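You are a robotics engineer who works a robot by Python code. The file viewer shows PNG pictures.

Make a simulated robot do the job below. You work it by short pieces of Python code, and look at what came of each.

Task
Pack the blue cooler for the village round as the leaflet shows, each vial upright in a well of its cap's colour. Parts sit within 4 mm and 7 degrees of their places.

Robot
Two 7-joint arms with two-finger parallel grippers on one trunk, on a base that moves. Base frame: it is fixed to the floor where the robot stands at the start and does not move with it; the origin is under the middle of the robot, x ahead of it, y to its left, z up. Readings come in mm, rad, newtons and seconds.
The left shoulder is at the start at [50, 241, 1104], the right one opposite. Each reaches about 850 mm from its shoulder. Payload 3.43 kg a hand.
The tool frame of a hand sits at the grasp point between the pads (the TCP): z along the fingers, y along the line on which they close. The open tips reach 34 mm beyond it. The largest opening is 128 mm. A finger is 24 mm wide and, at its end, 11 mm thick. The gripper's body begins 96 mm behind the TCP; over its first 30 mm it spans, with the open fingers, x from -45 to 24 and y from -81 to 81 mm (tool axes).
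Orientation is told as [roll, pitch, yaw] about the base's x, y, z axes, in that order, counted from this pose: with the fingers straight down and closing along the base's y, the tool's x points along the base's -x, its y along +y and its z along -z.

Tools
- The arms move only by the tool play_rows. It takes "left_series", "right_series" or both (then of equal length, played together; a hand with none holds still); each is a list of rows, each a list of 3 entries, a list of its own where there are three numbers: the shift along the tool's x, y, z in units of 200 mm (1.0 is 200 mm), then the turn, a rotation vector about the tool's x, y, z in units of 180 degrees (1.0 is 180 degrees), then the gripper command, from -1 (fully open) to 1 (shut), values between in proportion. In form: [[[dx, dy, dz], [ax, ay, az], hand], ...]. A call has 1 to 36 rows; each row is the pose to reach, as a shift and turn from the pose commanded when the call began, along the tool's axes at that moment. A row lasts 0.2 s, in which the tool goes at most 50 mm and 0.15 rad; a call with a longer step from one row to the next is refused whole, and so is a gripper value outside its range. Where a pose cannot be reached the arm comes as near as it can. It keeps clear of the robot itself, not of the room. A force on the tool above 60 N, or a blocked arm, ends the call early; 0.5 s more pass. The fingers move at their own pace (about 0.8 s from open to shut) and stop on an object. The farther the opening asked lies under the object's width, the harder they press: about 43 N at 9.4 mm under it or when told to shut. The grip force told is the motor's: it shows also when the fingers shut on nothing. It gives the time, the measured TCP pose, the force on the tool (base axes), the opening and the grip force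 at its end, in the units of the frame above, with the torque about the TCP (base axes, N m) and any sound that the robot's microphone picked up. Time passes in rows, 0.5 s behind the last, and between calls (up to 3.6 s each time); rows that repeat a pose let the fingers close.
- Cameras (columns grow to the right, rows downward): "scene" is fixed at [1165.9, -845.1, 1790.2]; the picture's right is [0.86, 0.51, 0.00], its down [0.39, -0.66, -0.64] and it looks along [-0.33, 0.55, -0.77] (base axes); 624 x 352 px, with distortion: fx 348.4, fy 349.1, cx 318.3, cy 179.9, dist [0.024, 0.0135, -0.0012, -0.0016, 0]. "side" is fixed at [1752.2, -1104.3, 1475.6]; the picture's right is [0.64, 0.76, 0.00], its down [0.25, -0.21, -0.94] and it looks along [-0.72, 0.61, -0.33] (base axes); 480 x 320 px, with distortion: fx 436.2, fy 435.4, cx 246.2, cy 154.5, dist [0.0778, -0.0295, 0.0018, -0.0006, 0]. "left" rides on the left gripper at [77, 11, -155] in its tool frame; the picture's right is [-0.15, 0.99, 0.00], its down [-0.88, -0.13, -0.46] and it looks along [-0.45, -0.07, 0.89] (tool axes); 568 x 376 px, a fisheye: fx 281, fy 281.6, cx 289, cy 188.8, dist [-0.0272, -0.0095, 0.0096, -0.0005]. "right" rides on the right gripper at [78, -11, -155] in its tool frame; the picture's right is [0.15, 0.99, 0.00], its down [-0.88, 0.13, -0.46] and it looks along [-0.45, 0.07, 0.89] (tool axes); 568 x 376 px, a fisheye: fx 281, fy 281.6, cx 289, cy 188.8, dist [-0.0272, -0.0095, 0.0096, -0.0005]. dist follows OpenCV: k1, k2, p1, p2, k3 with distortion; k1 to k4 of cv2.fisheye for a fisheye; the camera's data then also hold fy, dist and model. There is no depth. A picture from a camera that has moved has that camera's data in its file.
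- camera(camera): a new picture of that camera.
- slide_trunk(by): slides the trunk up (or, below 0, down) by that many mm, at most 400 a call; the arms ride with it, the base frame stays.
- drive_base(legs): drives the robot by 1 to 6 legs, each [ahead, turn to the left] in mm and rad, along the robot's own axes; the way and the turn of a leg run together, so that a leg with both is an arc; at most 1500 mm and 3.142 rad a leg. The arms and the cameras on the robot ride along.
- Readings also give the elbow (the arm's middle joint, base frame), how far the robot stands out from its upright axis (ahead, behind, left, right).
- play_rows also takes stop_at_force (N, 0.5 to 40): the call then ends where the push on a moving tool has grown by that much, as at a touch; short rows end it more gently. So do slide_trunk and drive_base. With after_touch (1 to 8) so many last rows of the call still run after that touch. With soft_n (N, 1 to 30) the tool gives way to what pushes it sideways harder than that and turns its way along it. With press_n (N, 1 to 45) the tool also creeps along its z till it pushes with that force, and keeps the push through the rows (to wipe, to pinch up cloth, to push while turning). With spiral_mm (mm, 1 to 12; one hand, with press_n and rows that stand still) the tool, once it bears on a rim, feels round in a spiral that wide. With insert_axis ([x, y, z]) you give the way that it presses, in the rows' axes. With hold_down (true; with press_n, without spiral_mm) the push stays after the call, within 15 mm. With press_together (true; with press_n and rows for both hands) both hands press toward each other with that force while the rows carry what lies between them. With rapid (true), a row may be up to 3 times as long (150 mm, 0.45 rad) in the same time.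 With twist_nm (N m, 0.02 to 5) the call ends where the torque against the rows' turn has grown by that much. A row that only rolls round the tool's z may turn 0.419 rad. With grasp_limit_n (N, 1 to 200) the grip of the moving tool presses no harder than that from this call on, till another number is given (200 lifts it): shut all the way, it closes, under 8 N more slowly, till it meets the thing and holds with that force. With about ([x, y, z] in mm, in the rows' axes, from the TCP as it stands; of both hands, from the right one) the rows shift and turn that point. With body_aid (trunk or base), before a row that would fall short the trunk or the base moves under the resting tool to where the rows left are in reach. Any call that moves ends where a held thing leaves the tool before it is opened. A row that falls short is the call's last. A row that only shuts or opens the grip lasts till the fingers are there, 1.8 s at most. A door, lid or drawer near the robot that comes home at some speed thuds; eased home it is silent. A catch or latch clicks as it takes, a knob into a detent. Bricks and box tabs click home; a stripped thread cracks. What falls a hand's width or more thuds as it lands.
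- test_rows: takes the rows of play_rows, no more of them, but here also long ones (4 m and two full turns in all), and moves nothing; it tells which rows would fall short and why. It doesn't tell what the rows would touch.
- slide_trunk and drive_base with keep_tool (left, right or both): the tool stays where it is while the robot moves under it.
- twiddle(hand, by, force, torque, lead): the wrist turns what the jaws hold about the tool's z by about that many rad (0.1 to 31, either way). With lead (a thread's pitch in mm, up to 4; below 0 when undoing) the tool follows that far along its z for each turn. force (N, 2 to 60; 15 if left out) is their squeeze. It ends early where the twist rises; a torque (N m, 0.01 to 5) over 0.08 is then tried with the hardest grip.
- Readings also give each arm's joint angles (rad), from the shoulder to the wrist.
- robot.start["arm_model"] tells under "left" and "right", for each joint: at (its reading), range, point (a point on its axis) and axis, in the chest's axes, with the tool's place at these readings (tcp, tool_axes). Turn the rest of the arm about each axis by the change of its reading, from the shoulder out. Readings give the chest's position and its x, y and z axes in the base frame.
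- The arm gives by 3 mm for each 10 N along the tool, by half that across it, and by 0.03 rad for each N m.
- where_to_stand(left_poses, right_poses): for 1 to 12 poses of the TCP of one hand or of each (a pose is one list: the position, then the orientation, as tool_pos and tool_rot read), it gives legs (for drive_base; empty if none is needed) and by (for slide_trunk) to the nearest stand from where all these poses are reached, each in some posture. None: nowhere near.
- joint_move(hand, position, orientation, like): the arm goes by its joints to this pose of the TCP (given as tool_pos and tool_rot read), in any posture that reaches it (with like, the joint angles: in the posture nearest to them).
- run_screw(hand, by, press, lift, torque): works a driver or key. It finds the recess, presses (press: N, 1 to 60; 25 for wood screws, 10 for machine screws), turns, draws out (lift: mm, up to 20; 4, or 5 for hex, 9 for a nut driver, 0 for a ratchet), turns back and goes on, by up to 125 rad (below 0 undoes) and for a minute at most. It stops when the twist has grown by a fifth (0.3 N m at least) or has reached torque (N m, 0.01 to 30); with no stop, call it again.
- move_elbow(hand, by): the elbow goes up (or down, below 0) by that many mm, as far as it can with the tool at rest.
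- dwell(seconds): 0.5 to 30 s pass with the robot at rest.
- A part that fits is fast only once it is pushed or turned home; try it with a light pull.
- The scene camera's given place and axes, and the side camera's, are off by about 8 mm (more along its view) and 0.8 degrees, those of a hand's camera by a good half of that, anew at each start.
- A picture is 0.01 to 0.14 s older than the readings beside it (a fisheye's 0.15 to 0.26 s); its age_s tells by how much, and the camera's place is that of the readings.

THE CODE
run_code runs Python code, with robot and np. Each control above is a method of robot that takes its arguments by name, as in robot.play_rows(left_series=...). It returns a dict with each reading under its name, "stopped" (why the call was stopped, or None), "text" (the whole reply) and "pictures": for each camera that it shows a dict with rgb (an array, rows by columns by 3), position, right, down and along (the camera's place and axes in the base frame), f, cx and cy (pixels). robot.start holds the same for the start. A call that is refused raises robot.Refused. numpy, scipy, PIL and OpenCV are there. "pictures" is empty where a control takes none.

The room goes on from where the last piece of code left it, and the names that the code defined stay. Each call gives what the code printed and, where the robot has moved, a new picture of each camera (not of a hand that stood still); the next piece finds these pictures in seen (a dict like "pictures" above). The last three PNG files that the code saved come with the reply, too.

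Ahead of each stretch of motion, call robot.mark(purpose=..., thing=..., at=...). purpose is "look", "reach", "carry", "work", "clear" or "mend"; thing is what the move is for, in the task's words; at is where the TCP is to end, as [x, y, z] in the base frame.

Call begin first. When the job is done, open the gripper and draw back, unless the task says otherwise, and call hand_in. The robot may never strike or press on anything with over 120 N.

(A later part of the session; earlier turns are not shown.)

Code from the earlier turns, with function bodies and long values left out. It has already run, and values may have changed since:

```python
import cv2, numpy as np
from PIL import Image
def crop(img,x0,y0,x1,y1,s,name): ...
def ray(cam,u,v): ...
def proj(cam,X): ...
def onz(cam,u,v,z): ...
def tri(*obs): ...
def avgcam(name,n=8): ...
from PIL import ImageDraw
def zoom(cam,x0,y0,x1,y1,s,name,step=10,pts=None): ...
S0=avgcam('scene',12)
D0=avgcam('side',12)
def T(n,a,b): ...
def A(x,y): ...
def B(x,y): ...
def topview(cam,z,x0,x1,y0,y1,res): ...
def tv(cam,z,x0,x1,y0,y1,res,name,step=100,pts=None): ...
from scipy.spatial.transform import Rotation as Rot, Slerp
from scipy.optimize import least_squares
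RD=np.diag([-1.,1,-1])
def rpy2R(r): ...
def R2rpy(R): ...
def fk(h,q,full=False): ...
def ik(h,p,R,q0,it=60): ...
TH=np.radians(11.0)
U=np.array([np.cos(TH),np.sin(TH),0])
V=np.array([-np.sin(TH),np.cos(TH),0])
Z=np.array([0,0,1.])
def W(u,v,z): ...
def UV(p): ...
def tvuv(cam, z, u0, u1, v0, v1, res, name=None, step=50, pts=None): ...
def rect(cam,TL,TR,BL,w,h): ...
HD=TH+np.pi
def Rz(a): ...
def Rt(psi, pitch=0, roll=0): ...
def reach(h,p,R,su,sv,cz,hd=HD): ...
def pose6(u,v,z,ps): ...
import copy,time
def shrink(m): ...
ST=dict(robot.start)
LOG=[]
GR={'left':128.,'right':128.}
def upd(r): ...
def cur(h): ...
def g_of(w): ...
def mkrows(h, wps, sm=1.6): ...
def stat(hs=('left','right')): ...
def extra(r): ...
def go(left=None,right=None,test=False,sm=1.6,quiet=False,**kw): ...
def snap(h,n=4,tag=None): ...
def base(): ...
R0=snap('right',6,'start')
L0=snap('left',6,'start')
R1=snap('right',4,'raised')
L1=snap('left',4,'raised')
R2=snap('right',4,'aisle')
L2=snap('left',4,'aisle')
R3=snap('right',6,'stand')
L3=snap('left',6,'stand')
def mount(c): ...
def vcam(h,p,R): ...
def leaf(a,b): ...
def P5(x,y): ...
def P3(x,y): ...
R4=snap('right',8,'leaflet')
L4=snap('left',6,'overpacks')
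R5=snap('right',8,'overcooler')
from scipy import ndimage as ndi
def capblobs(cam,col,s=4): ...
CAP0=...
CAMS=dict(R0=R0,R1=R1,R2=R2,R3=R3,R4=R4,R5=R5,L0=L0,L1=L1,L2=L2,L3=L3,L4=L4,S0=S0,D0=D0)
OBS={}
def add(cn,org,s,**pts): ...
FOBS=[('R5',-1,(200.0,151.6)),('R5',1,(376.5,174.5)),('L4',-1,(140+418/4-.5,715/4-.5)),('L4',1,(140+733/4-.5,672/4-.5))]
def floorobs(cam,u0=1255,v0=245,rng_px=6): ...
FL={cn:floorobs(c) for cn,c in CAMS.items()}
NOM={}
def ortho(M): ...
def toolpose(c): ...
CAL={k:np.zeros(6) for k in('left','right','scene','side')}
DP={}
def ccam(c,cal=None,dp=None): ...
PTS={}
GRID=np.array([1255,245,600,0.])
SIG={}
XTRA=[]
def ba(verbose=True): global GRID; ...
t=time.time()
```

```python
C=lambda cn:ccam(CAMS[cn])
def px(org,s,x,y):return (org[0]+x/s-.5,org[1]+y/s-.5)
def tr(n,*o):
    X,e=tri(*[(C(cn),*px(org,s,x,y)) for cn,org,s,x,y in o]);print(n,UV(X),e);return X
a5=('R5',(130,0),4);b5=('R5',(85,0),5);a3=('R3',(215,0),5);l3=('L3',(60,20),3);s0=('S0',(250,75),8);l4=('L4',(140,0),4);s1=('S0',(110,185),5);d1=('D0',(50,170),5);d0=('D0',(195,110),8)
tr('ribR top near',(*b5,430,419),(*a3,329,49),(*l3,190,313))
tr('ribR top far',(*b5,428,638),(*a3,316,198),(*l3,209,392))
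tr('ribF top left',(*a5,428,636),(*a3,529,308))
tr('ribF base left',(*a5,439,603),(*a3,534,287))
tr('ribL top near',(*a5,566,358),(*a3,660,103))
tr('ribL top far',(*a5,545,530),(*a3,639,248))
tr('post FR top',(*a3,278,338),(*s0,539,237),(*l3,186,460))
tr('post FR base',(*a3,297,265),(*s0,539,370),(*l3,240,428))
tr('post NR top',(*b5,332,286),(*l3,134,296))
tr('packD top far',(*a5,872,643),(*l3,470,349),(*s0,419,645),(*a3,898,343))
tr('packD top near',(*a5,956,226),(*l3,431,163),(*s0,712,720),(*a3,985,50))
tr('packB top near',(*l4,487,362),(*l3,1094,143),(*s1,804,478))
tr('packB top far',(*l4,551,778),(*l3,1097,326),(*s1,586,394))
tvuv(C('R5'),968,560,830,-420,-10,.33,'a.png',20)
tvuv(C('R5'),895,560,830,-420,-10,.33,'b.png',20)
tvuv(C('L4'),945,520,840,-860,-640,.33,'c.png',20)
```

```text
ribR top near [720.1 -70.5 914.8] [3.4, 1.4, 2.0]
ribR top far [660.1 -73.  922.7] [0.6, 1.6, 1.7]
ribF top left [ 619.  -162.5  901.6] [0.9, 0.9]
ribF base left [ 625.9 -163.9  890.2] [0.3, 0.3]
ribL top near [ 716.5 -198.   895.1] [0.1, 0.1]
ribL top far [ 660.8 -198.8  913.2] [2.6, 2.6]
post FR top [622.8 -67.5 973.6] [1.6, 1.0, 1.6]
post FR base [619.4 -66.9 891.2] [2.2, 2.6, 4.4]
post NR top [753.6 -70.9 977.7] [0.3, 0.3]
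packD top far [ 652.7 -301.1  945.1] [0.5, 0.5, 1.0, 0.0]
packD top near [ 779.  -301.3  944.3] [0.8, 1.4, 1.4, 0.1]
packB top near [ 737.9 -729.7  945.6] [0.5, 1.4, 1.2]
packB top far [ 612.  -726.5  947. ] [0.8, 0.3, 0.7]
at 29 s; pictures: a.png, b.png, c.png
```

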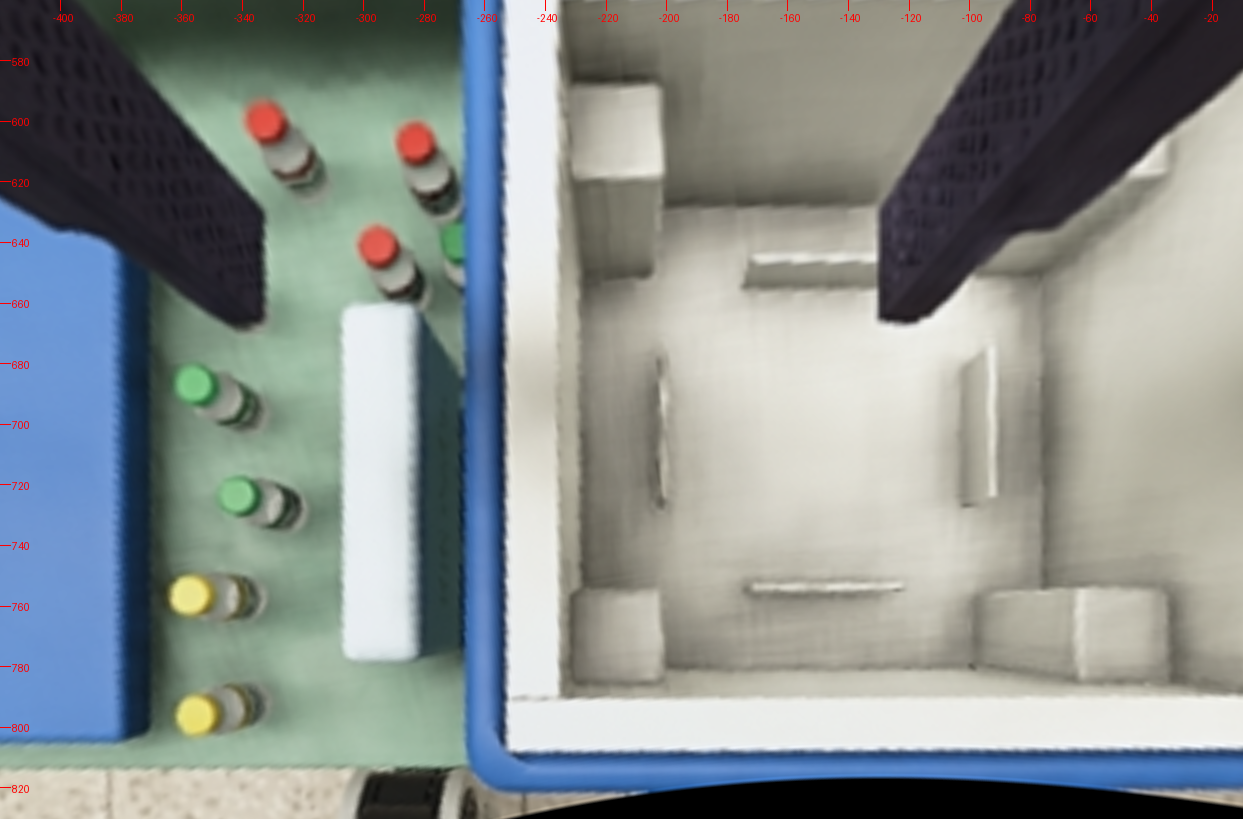

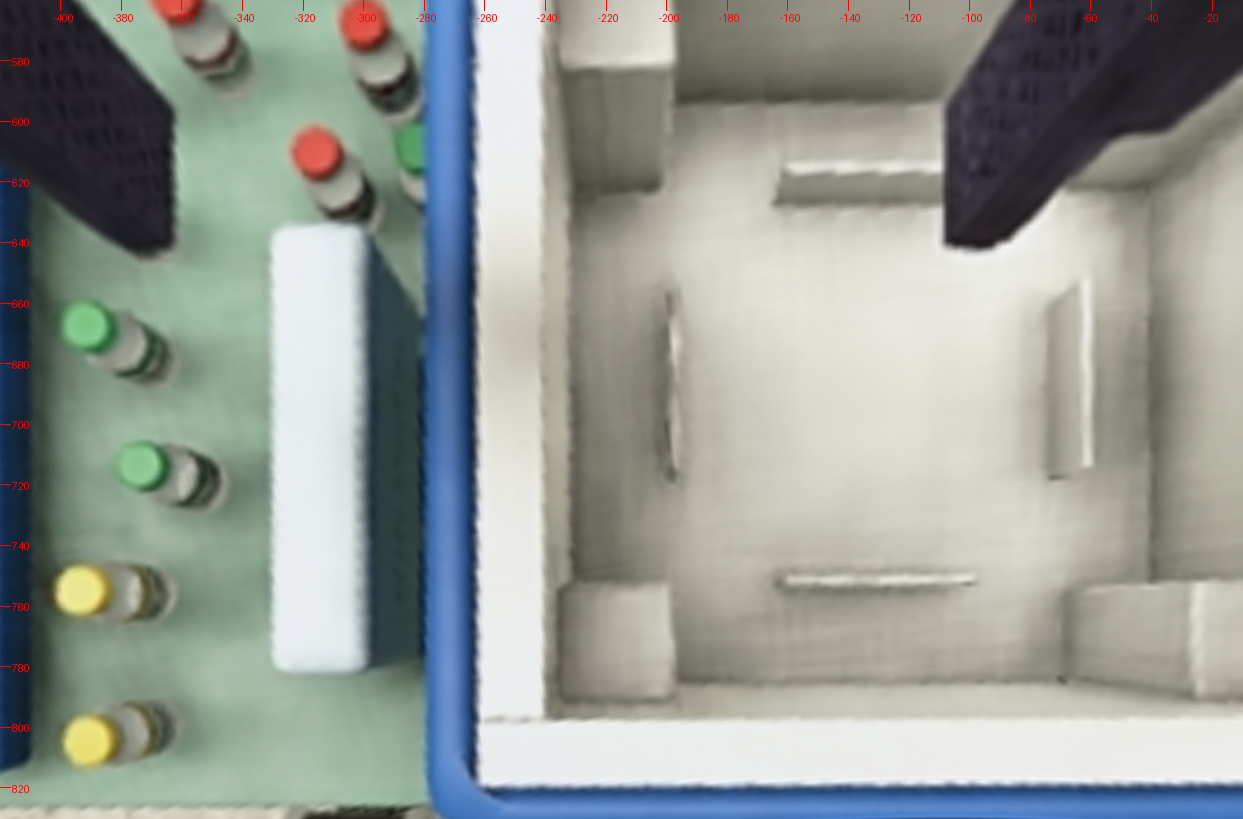

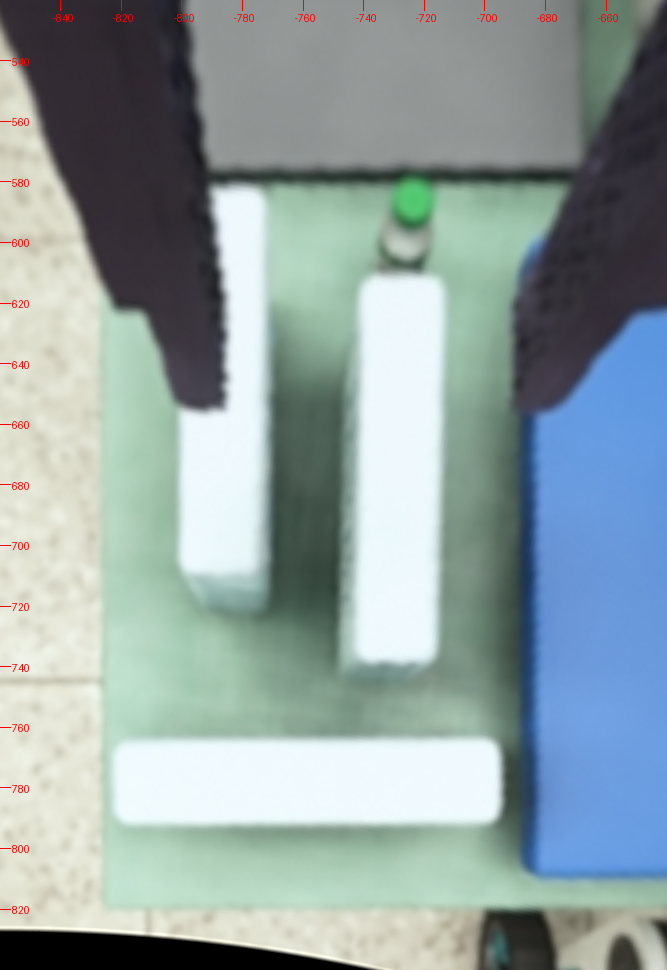

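```python
def toolview(cam,x,name,res=.15):
    ys=np.arange(-110,110,res);zs=np.arange(-90,45,res);ZZ,YY=np.meshgrid(zs,ys,indexing='ij')
    Pn=np.stack([np.full_like(ZZ,x),YY,ZZ],-1).reshape(-1,3)@cam['tR'].T+cam['tp']
    uv=proj(cam,Pn).astype(np.float32).reshape(ZZ.shape+(2,))
    a=cv2.remap(cam['rgb'],uv[...,0],uv[...,1],cv2.INTER_CUBIC);a=(255*(a/255.)**.55).astype(np.uint8)
    im=Image.fromarray(a);d=ImageDraw.Draw(im)
    for z in range(-80,45,10):Y=(z+90)/res;d.line([0,Y,a.shape[1],Y],fill=(255,0,0) if z%20==0 else (255,160,160));d.text((2,Y),str(z),fill=(255,0,0))
    for y in range(-100,110,10):X=(y+110)/res;d.line([X,0,X,a.shape[0]],fill=(255,160,160));d.text((X,2),str(y),fill=(255,0,0))
    im.save(name)
toolview(C('R3'),12,'a.png')
D5=avgcam('side',6);zoom(D5,110,85,200,195,10,'b.png')
tvuv(C('R5'),912,560,830,-260,-10,.25,'c.png',20)
```

```text
at 29 s; pictures: a.png, b.png, c.png
```

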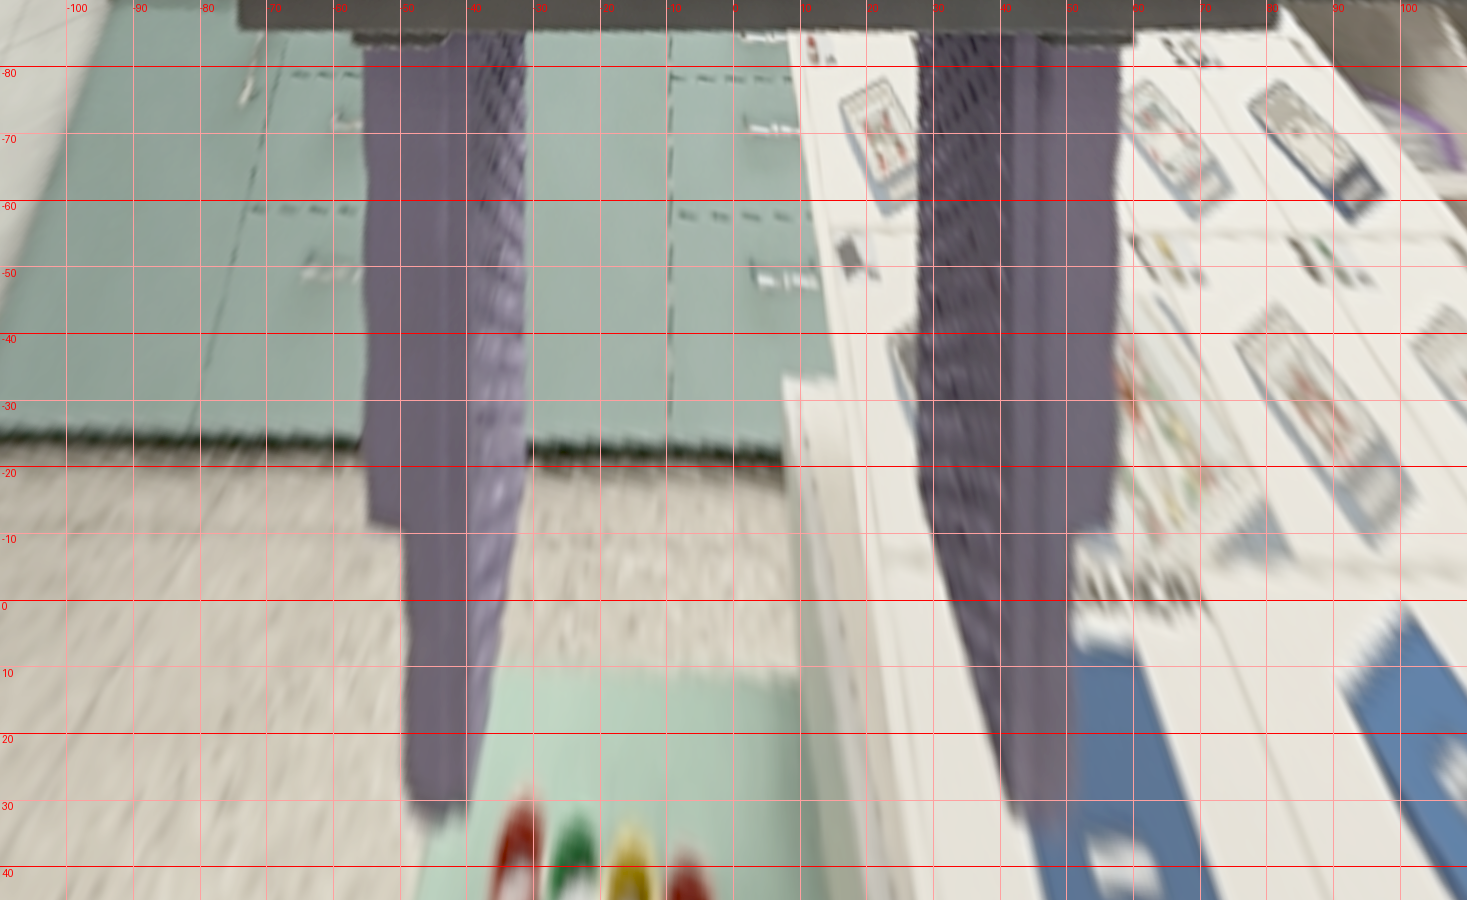

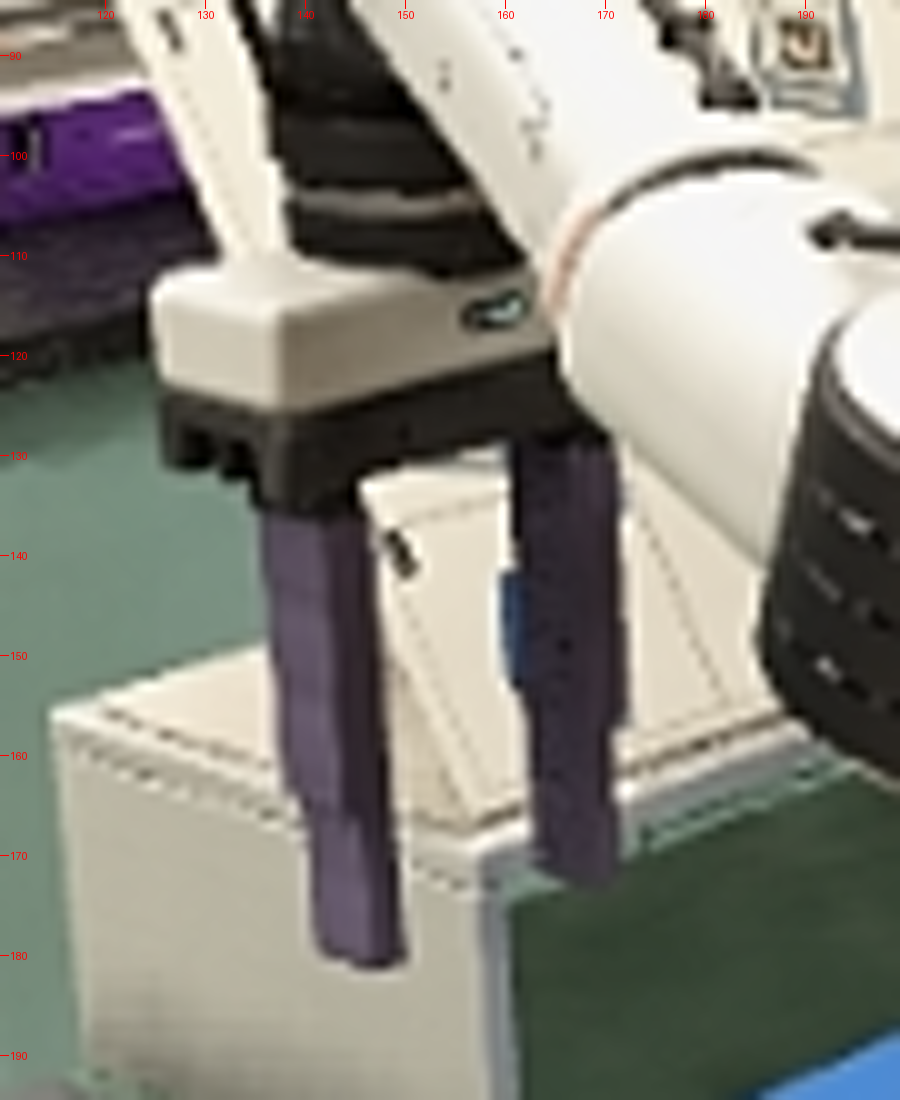

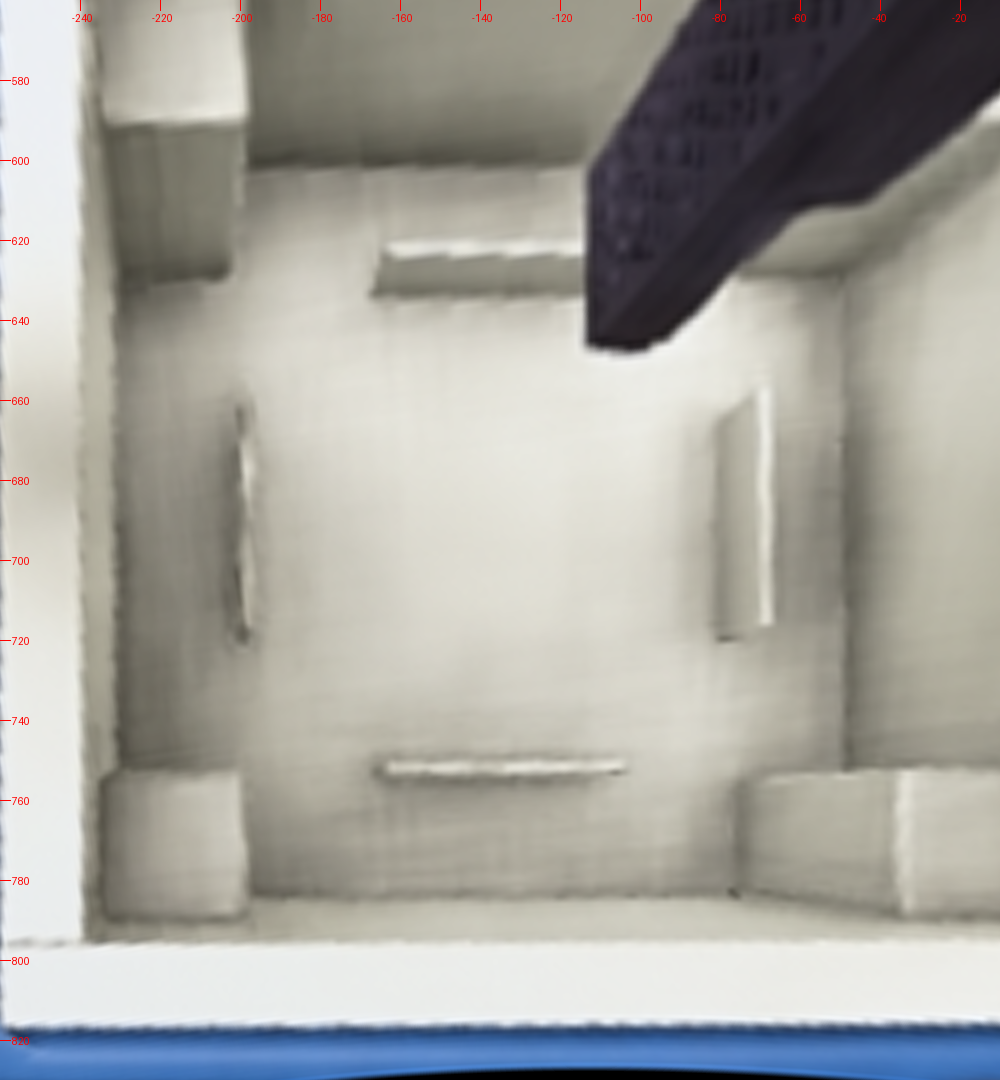

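```python
robot.mark(purpose='reach',thing='ice pack beside the cooler',at=list(map(float,W(716,-300.6,966))))
go(right=[(W(716,-300.6,1085),Rt(0),36,30,3),(W(716,-300.6,1052),Rt(0),36,30)])
R6=snap('right',5,'overD');CAMS['R6']=R6
def tuv(c):return UV(c['tp'])
print(tuv(ccam(R6)))
tvuv(ccam(R6),946,580,820,-420,-180,.25,'a.png',20,[(716,-300.6)])
```

```text
rows 6 stopped None
  > right joints allow a turn about the tool's z of: [4.887, -1.571]
right uvz [ 715.9 -301.1 1051.3] rpy [-0.2 -0.2  0. ] w 36.5 gf 0.1 F [0.  0.1 0. ] M [-0.02, 0.02, 0.01] q [1.986, 0.168, -1.719, 1.951, -1.215, 1.361, -1.438] elb [ 695.2   -5.1 1344.6]
[ 715.9 -300.4 1051.7]
at 30 s; pictures: scene, right, side, a.png
```

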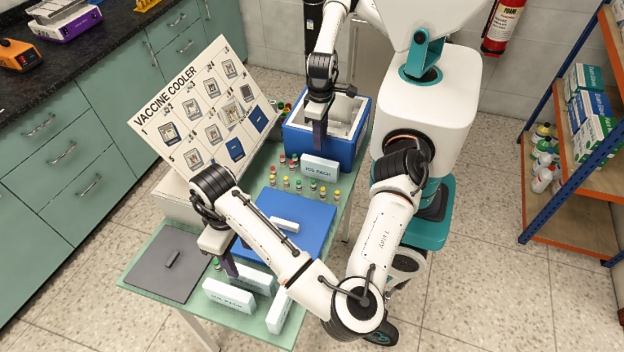

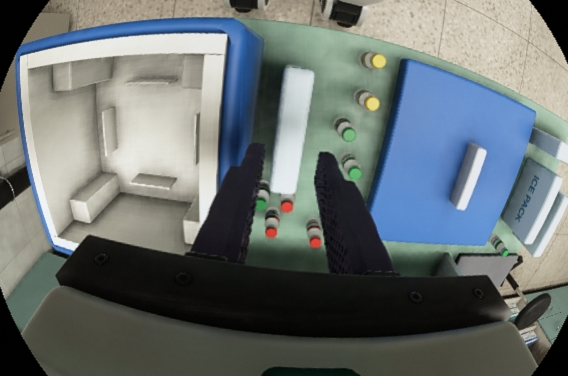

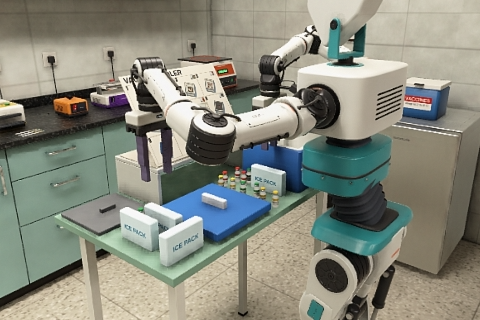

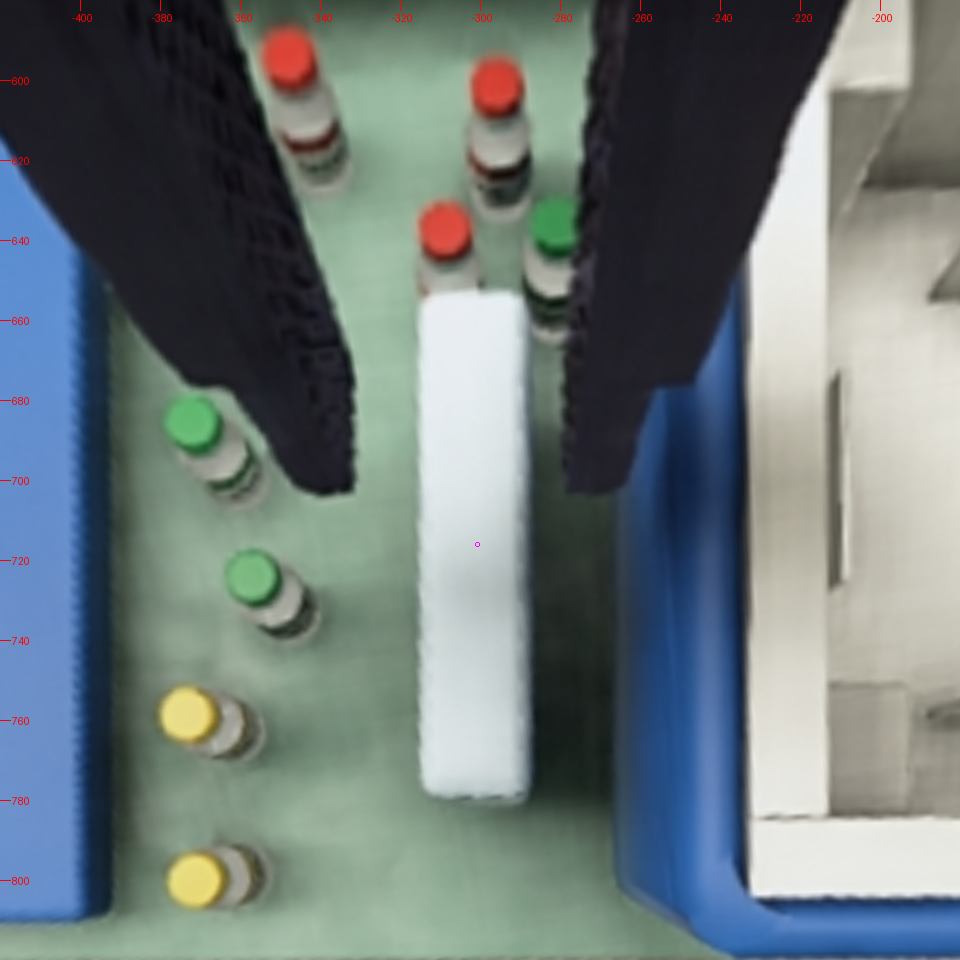

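```python
def grip(h,n=30,w=0,quiet=False):
    r=upd(robot.play_rows(**{h+'_series':[[[0,0,0],[0,0,0],g_of(w)]]},grasp_limit_n=n));GR[h]=w
    if not quiet:extra(r);stat([h])
    return r
go(right=[(W(716.2,-301.2,965),Rt(0),36,28)])
grip('right',30)
R7=snap('right',5,'gripD');CAMS['R7']=R7
c=ccam(R7);print(tuv(c))
tvuv(c,946,600,820,-400,-200,.2,'a.png',20,[(716,-300.6)])
```

```text
rows 5 stopped None
  > right joints allow a turn about the tool's z of: [4.712, -1.571]
right uvz [ 715.9 -299.2  964.7] rpy [0.5 0.2 0.2] w 36.5 gf 0.1 F [-0.9  0.6  0. ] M [0.0, 0.01, -0.04] q [1.84, 0.129, -1.871, 1.976, -1.419, 1.223, -1.375] elb [ 679.4  -14.  1296.3]
  > right joints allow a turn about the tool's z of: [4.712, -1.571]
right uvz [ 716.  -299.2  964.6] rpy [0.5 0.2 0.2] w 28.7 gf 25.7 F [ 0.7 -0.1 -0.8] M [0.05, 0.0, 0.02] q [1.84, 0.129, -1.871, 1.976, -1.419, 1.223, -1.374] elb [ 679.4  -14.  1296.3]
[ 716.1 -300.6  964.5]
at 33 s; pictures: scene, right, side, a.png
```

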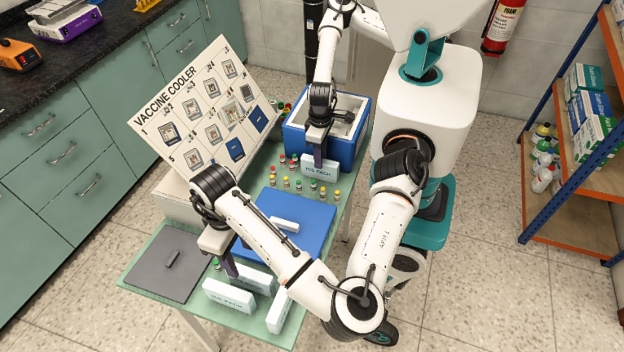

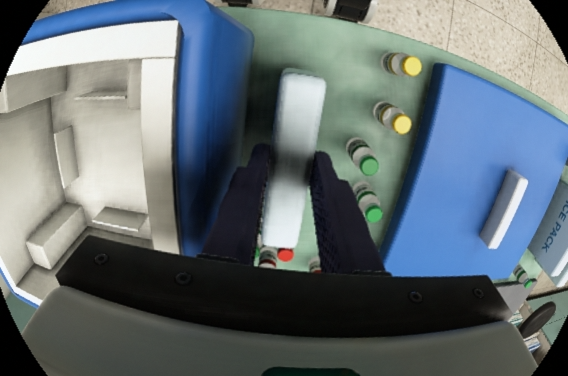

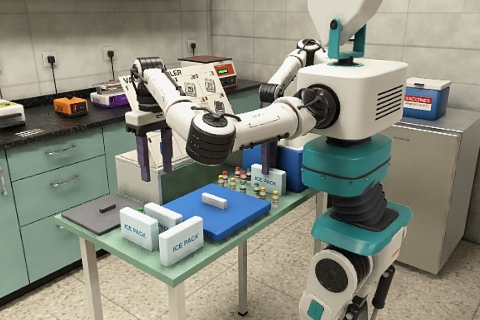

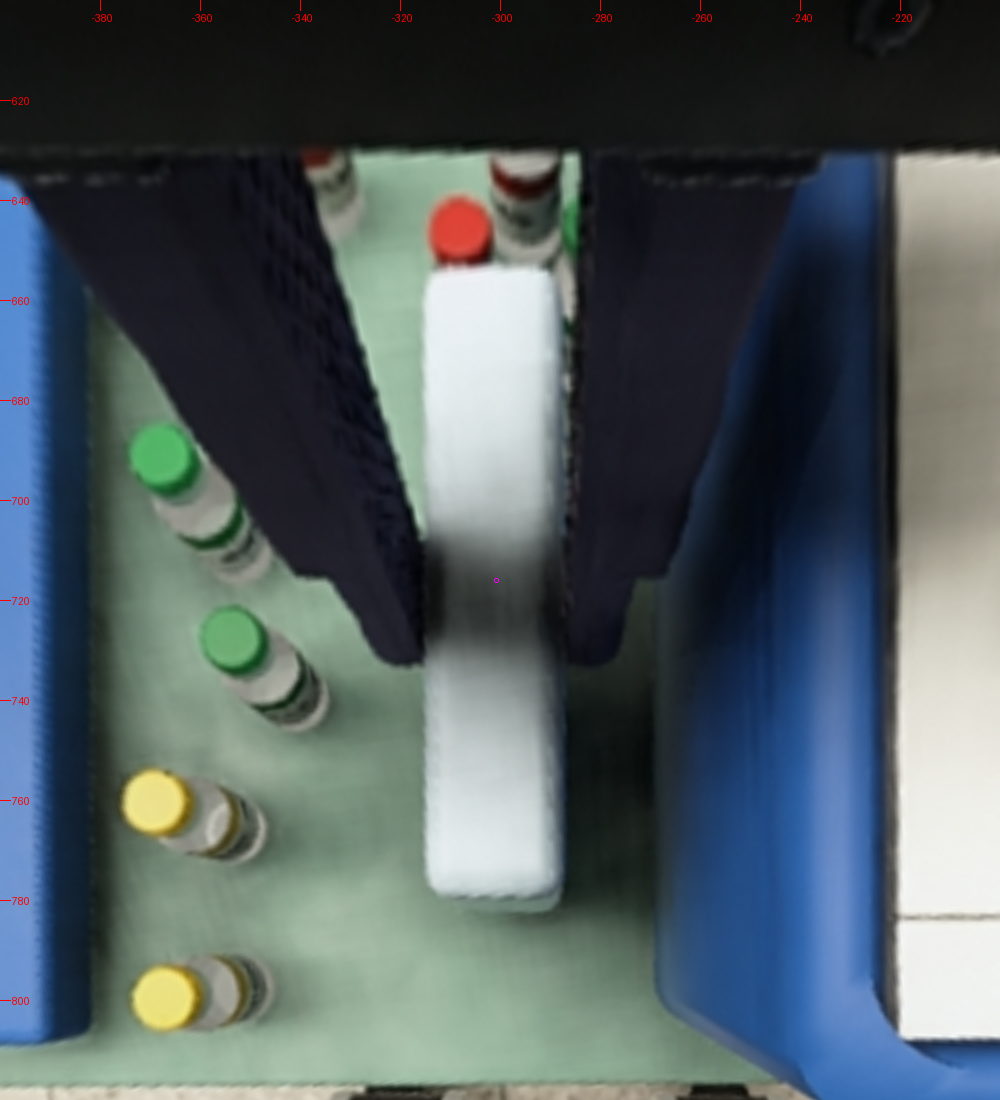

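```python
def autocaps(cn,names,tol=6,skip=()):
    c=ccam(CAMS[cn]);B_={k:capblobs(c,k) for k in 'rygo'};s=''
    for n in names:
        if n in skip or len(B_[n[0]])==0:continue
        q=proj(c,PTS[n])[0];d=np.linalg.norm(B_[n[0]][:,:2]-q,axis=1);j=d.argmin()
        dia=B_[n[0]][j,2]*np.linalg.norm(PTS[n]-c['position'])/c['f']
        if d[j]<tol:
            ok=13.5<dia<19.5
            if ok:OBS[(cn,n)]=tuple(B_[n[0]][j,:2])
            s+=' %s(e%.1f d%.1f%s)'%(n,d[j],dia,'' if ok else ' X')
    print(cn,s)
autocaps('R6',['r1','r2','r3','y3','y4','g2','g3','g4']);autocaps('R7',['y3','y4','g2','g3','g4'])
def patches(cn,names,name,r=12,s=10,cols=5,P_=None):
    c=ccam(CAMS[cn]);P_=PTS if P_ is None else P_;T_=[];org={}
    im=Image.new('RGB',(cols*2*r*s,((len(names)-1)//cols+1)*2*r*s));d=ImageDraw.Draw(im)
    big=cv2.copyMakeBorder(c['rgb'],50,50,50,50,cv2.BORDER_CONSTANT)
    for i,n in enumerate(names):
        q=proj(c,P_[n])[0];x0,y0=int(round(q[0]))-r,int(round(q[1]))-r
        if not(-40<x0<c['rgb'].shape[1] and -40<y0<c['rgb'].shape[0]):continue
        X,Y=(i%cols)*2*r*s,(i//cols)*2*r*s
        im.paste(Image.fromarray(cv2.resize(big[y0+50:y0+50+2*r,x0+50:x0+50+2*r],None,fx=s,fy=s,interpolation=cv2.INTER_CUBIC)),(X,Y))
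        a,b=X+(q[0]-x0+.5)*s,Y+(q[1]-y0+.5)*s;d.ellipse([a-2,b-2,a+2,b+2],outline=(255,0,255));d.text((X+2,Y+2),n,fill=(255,0,0))
        org[n]=(x0-X/s,y0-Y/s)
    im.save(name);PO[cn]=(org,s)
PO={}
def addp(cn,**pts):
    org,s=PO[cn]
    for n,(x,y) in pts.items():OBS[(cn,n)]=px(org[n],s,x,y)
patches('R6',['oNL','iNL','oNR','iNR','iFR','oFR'],'a.png',cols=3);patches('R7',['oNL','iNL'],'b.png',cols=2)
FL['R6']=floorobs(ccam(R6),1260,241);FL['R7']=floorobs(ccam(R7),1260,241)
```

```text
R6  r1(e0.4 d12.5 X) r2(e0.1 d13.0 X) r3(e0.1 d13.1 X) y3(e0.8 d13.7) y4(e0.8 d14.2) g2(e0.4 d14.3) g3(e0.4 d13.5) g4(e0.6 d11.4 X)
R7  y3(e0.7 d13.5 X) y4(e1.5 d14.0) g2(e0.9 d13.7) g3(e1.0 d13.5) g4(e0.3 d9.7 X)
at 33 s; pictures: a.png, b.png
```

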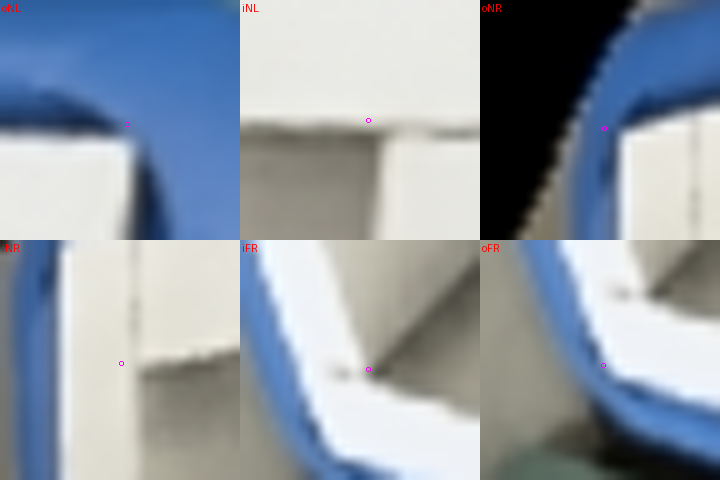

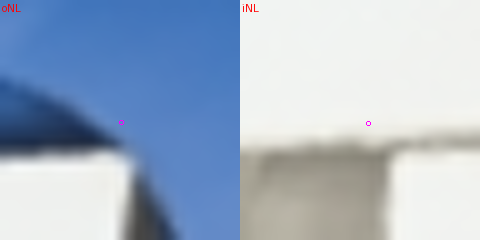

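```python
addp('R6',oNL=(135,137),iNL=(383,129),oNR=(619,131),iNR=(138,368),iFR=(366,376),oFR=(611,378))
addp('R7',oNL=(134,152),iNL=(391,145))
def autocaps(cn,names,tol=6,skip=()):
    c=ccam(CAMS[cn]);B_={k:capblobs(c,k) for k in 'rygo'};s=''
    for n in names:
        if n in skip or len(B_[n[0]])==0:continue
        q=proj(c,PTS[n])[0];d=np.linalg.norm(B_[n[0]][:,:2]-q,axis=1);j=d.argmin()
        dia=B_[n[0]][j,2]*np.linalg.norm(PTS[n]-c['position'])/c['f']
        if d[j]<tol:
            ok=12<dia<19.5
            if ok:OBS[(cn,n)]=tuple(B_[n[0]][j,:2])
            s+=' %s(e%.1f d%.1f%s)'%(n,d[j],dia,'' if ok else ' X')
    print(cn,s)
autocaps('R6',['r1','r2','r3','y3','y4','g2','g3']);autocaps('R7',['y3','y4','g2','g3'])
FL['R0']=[f for f in FL['R0']]
XTRA[:]=[lambda X:np.array([X[a][2]-X['iNL'][2] for a in('iNR','iFL','iFR','oNL','oNR','oFL','oFR')])/.7,
         lambda X:np.array([X[a][2]-X['y3'][2] for a in('y1','y2','y4','g1','g2','g3','g4','r1','r2','r3','r4')])/.7,
         lambda X:np.array([X[a][2]-X['tFR'][2] for a in('tFL','tNL','tNR')])/.7]
ba()
```

```text
R6  r1(e0.4 d12.5) r2(e0.1 d13.0) r3(e0.1 d13.1) y3(e0.8 d13.7) y4(e0.8 d14.2) g2(e0.4 d14.3) g3(e0.4 d13.5)
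R7  y3(e0.7 d13.5) y4(e1.5 d14.0) g2(e0.9 d13.7) g3(e1.0 d13.5)
left [  5.4  -3.4 -12.3  -1.5  -1.5  -3. ] [0.7 0.8 1.4 0.9 0.9 1.2]
right [ 0.7  1.8  7.2  0.2 -3.   7.4] [0.6 0.7 1.2 1.  1.  1.1]
scene [-2.7 -4.7 23.7 -3.7 -2.2  0.8] [2.  2.4 2.5 1.6 1.5 1.4]
side [ 1.9  2.7 -4.8 -2.2  5.9  2.4] [3.5 3.3 3.6 1.9 2.3 2.3]
grid [1260.3  240.8  598.7    3.3] cost 87.9 781
R0 rms 1.78 [-0.   0.1  0.1  0.3 -0.   0.3] []
R1 rms 0.47 [ 0.1  0.4  0.3 -1.6 -0.8  1.3] []
R2 rms 0.22 [-0.1  0.   0.  -0.3  0.6 -0.6] []
R3 rms 0.53 [ 0.3 -0.2 -0.1 -1.8 -1.9  0.7] []
R4 rms 0.59 [-0.   0.  -0.   0.4  0.  -0. ] []
R5 rms 0.45 [-0.8 -0.1 -1.3  0.5  3.  -2.4] []
L0 rms 0.32 [-0.1 -0.1 -0.  -0.1  0.1 -0.3] []
L1 rms 0.6 [ 0.1 -0.2  0.2 -0.3 -0.8  0.2] []
L2 rms 0.23 [-0.  -0.  -0.1  0.2  0.4  0.6] []
L3 rms 0.46 [-0.3 -0.3  0.  -1.   0.2  0.1] []
L4 rms 0.44 [ 0.3 -0.1  0.   1.  -0.4 -0.6] []
S0 rms 0.37 [] []
D0 rms 0.49 [] []
R6 rms 0.34 [ 0.1  0.2  0.7 -0.6 -1.7  0.2] []
R7 rms 0.25 [ 0.3  0.4 -0.3  0.5  0.8 -0.6] []
bFL [ 619.7 -201.7  886.7] [2.3 1.  6.1]
g1 [ 615.  -279.3  910.7] [1.1 1.2 1.4]
g2 [ 671.4 -383.4  910.9] [0.6 0.6 1.3]
g3 [ 715.5 -366.6  910.9] [0.6 0.6 1.3]
g4 [ 566.  -719.6  911.3] [1.  1.  1.4]
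iFL [ 589.9 -232.1 1010.9] [0.9 0.7 1.4]
iFR [ 590.4  -37.5 1011.1] [1.  0.9 1.3]
iNL [ 786.1 -232.2 1011.1] [0.6 0.6 1.2]
iNR [ 785.4  -36.5 1010.9] [0.8 1.2 1.4]
o [523.7 -74.9 898.5] [1.2 0.8 1.9]
oFL [ 575.8 -248.3 1011.4] [0.9 0.7 1.4]
oFR [ 574.   -21.6 1011.1] [0.7 0.7 1.2]
oNL [ 801.1 -247.1 1011.7] [0.6 0.6 1.4]
oNR [ 800.1  -21.1 1010.9] [0.8 1.2 1.4]
pFL [ 616.9 -201.5  965.5] [2.1 0.9 4.5]
pFLb [ 590.6 -202.4  972.5] [2.4 0.9 4.3]
post [432.8 -54.  925.8] [0.8 0.7 1.5]
r1 [ 576.1 -296.5  910.8] [0.8 0.6 1.3]
r2 [ 616.9 -311.2  910.8] [0.7 0.6 1.3]
r3 [ 567.9 -355.7  910.7] [0.8 0.6 1.3]
r4 [ 485.5 -149.1  910.9] [1.1 0.9 1.4]
tFL [ 316.2 -845.1  857.5] [2.3 1.6 1.7]
tFR [312.1  43.5 857.6] [0.8 0.8 1.5]
tNL [ 834.3 -843.9  857.8] [1.2 1.1 1.6]
tNR [829.1  45.5 857.4] [1.9 1.7 1.6]
wFL [ 392.2 -105.7  878.8] [0.8 0.8 1.7]
wFR [380.  -13.2 879.1] [0.7 0.7 1.6]
wNL [484.2 -94.  878.2] [1.1 0.8 2. ]
wNR [472.2  -2.  880.2] [0.9 0.8 1.7]
y1 [ 581.7 -392.6  911.1] [0.9 0.8 1.3]
y2 [ 626.9 -383.5  911. ] [0.9 0.8 1.3]
y3 [ 755.  -385.1  910.9] [0.6 0.6 1.2]
y4 [ 802.5 -382.7  910.9] [0.6 0.6 1.3]
at 33 s; pictures: none, as the robot has not moved
```

```python
EST={}
def cur(h):
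    if h in EST:return EST[h][0].copy(),EST[h][1].copy()
    return np.array(ST[h+'_tool_pos'],float),rpy2R(ST[h+'_tool_rot'])
def rawpose(h):return np.array(ST[h+'_tool_pos'],float),rpy2R(ST[h+'_tool_rot'])
def meas(h,r):
    p,R=rawpose(h)
    if h in r['pictures']:
        c=dict(r['pictures'][h]);c.update(name=h,tp=p,tR=R);return toolpose(c)
    return p,R
def go(left=None,right=None,test=False,sm=1.6,quiet=False,hold=0,**kw):
    rows={};ws={};tg={}
    for h,w in(('left',left),('right',right)):
        if w is not None:
            rows[h],ws[h]=mkrows(h,w,sm);p0,R0_=cur(h);l=rows[h][-1]
            tg[h]=(p0+R0_@np.array(l[0])*200,R0_@Rot.from_rotvec(np.array(l[1])*np.pi).as_matrix())
    n=max(len(x) for x in rows.values())+hold
    for h in rows:rows[h]+= [rows[h][-1]]*(n-len(rows[h]))
    a={h+'_series':rows[h] for h in rows}
    if test:
        r=robot.test_rows(**a);print('test rows',n,r['text']);return r
    r=upd(robot.play_rows(**a,**kw));GR.update(ws)
    for h in rows:
        p,R=meas(h,r);e=p-tg[h][0];ea=Rot.from_matrix(R@tg[h][1].T).as_rotvec()
        if r['stopped'] is None and np.linalg.norm(e)<2.5 and np.linalg.norm(ea)<.012:
            EST[h]=(tg[h][0]+.5*e,Rot.from_rotvec(.5*ea).as_matrix()@tg[h][1])
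        else:EST[h]=(p,R)
        if not quiet:print(h,'err',UV(e),np.degrees(UV(ea*1000)/1000).round(2))
    if not quiet:
        print('rows',n,'stopped',r['stopped']);extra(r);stat(list(rows))
    return r
def extra(r):
    for l in r['text'].split('\n'):
        if not any(l.startswith(a) for a in('left_','right_','time','trunk','robot x','stands','chest')) and 'joints allow' not in l:print('  >',l)
def snap(h,n=4,tag=None):
    c=avgcam(h,n);c['name']=h;c['tag']=tag
    if h in('left','right'):
        c['tp'],c['tR']=rawpose(h);c['w']=ST[h+'_grip_width'];c['tp2'],c['tR2']=cur(h) if h in EST else toolpose(c)
    LOG.append(c);c['i']=len(LOG)-1
    if tag:CAMS[tag]=c
    return c
def stat(hs=('left','right')):
    for h in hs:
        p,R=cur(h);e=np.degrees(Rot.from_matrix(Rz(HD).T@R@RD).as_euler('xyz')).round(1)
        print(h,'uvz',UV(p),'rpy',e,'w',ST[h+'_grip_width'],'gf',ST[h+'_grasp_force'],'F',UV(ST[h+'_contact_force']),'M',(UV(np.array(ST[h+'_moment'])*100)/100).round(2),'q',np.round(ST[h+'_joint angles'],2),'elb',UV(ST[h+'_elbow']).round())
c=ccam(R7);EST['right']=(c['tp'],c['tR']);c=ccam(L4);EST['left']=(c['tp'],c['tR']);stat()
CC=W(688.0,-134.6,0);HW=97.7;FZ=885.5;PT=28.5
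SIDES={'R':(V,0,-1),'L':(-V,0,1),'F':(-U,-90,1),'N':(U,-90,-1)}
def pocket(side,Os,Iz,th=12,Lb=107,along=0,psi=None):
    n,ps,sg=SIDES[side]
    if psi is not None and psi!=ps:ps,sg=psi,-sg
    a=np.radians(th);R=Rt(ps,0,sg*th)
    p=CC+(HW-Os-PT/2*np.cos(a)-Lb*np.sin(a))*n+(FZ+Iz+PT/2*np.sin(a)+Lb*np.cos(a))*Z-along*R[:,0]
    return p,R
p1,R1_=pocket('R',3.5,97);print(UV(p1))
pa,_=pocket('R',8,147)
wp=[(W(716,-302,1145),Rt(0),None,40),(pa,R1_,None,40),(p1,R1_,None,25)]
go(right=wp,test=True)
```

```text
left uvz [ 684.4 -748.  1083.9] rpy [-0.1  0.  -0. ] w 60.0 gf 0.0 F [ 0.9 -0.4  0.5] M [0.   0.   0.02] q [ 2.37  1.59 -2.04  1.93  1.68 -1.89  0.37] elb [ 955. -833. 1225.]
right uvz [ 716.5 -300.2  964.2] rpy [0.3 0.1 0.1] w 28.7 gf 25.7 F [ 0.7 -0.1 -0.8] M [ 0.05 -0.01  0.02] q [ 1.84  0.13 -1.87  1.98 -1.42  1.22 -1.37] elb [ 679.  -14. 1296.]
[ 688.   -76.6 1090.1]
test rows 14 every row is in reach
at 33 s; pictures: scene, side
```

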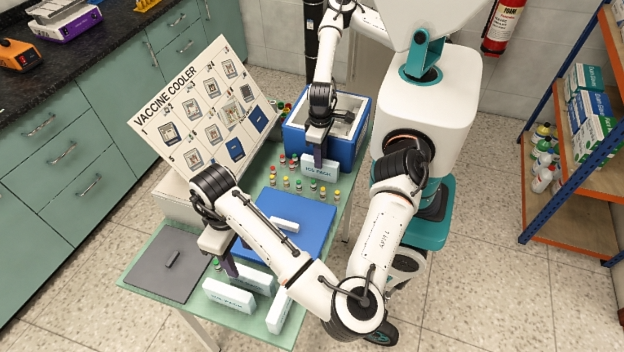

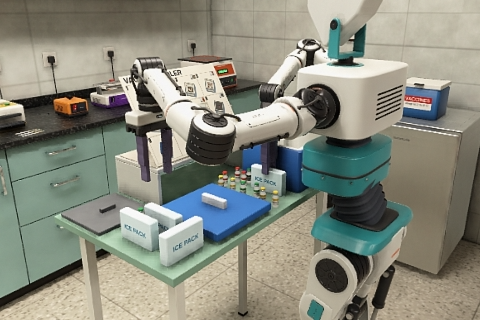

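```python
robot.mark(purpose='carry',thing='ice pack to the right wall of the cooler',at=list(map(float,pocket('R',.5,9.5)[0])))
go(right=wp)
R8=snap('right',5,'R8');c=ccam(R8)
def coolerwire(z=None):
    L=[]
    def sq(h,z):
        cs=[CC+h*(a*U+b*V)+z*Z for a,b in[(1,1),(1,-1),(-1,-1),(-1,1)]];return [(cs[i],cs[(i+1)%4]) for i in range(4)]
    L+=sq(HW,1011)+sq(HW+15.3,1011)+sq(HW,FZ)
    for n,t in[(U,V),(-U,V),(V,U),(-V,U)]:
        L.append((CC+65*n-30*t+911*Z,CC+65*n+30*t+911*Z))
        for s in(1,-1):L.append((CC+66*n+s*66*t+974*Z,CC+HW*n+s*66*t+974*Z))
    return L
def boxwire(p,R,lo,hi):
    cs=[p+R@np.array([x,y,z]) for x in(lo[0],hi[0]) for y in(lo[1],hi[1]) for z in(lo[2],hi[2])]
    return [(cs[i],cs[j]) for i in range(8) for j in range(i) if bin(i^j).count('1')==1]
def wire(cam,lines,box,s,name,n=14):
    x0,y0,x1,y1=box;zoom(cam,x0,y0,x1,y1,s,name,20);im=Image.open(name);d=ImageDraw.Draw(im)
    for L,col in lines:
        for a,b in L:
            for q in proj(cam,np.linspace(a,b,n)):
                X=(q[0]-x0+.5)*s;Y=(q[1]-y0+.5)*s;d.ellipse([X-1,Y-1,X+1,Y+1],fill=col)
    im.save(name)
wire(c,[(coolerwire(),(255,0,0)),(boxwire(c['tp'],c['tR'],(-63.3,-14,18),(63.3,14,107)),(0,160,0))],(180,0,520,285),4,'a.png')
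```

```text
right err [ 0.6 -1.4  0.1] [ 0.03 -0.11 -0.25]
rows 14 stopped None
right uvz [ 688.3  -77.3 1090.2] rpy [-12.    0.1  -0.1] w 28.8 gf 25.9 F [-0.1 -0.7 -3.1] M [-0.06  0.02  0.02] q [ 2.06  0.77 -1.74  2.17 -1.23  1.73 -1.79] elb [ 770.  161. 1327.]
at 36 s; pictures: scene, right, side, a.png
```

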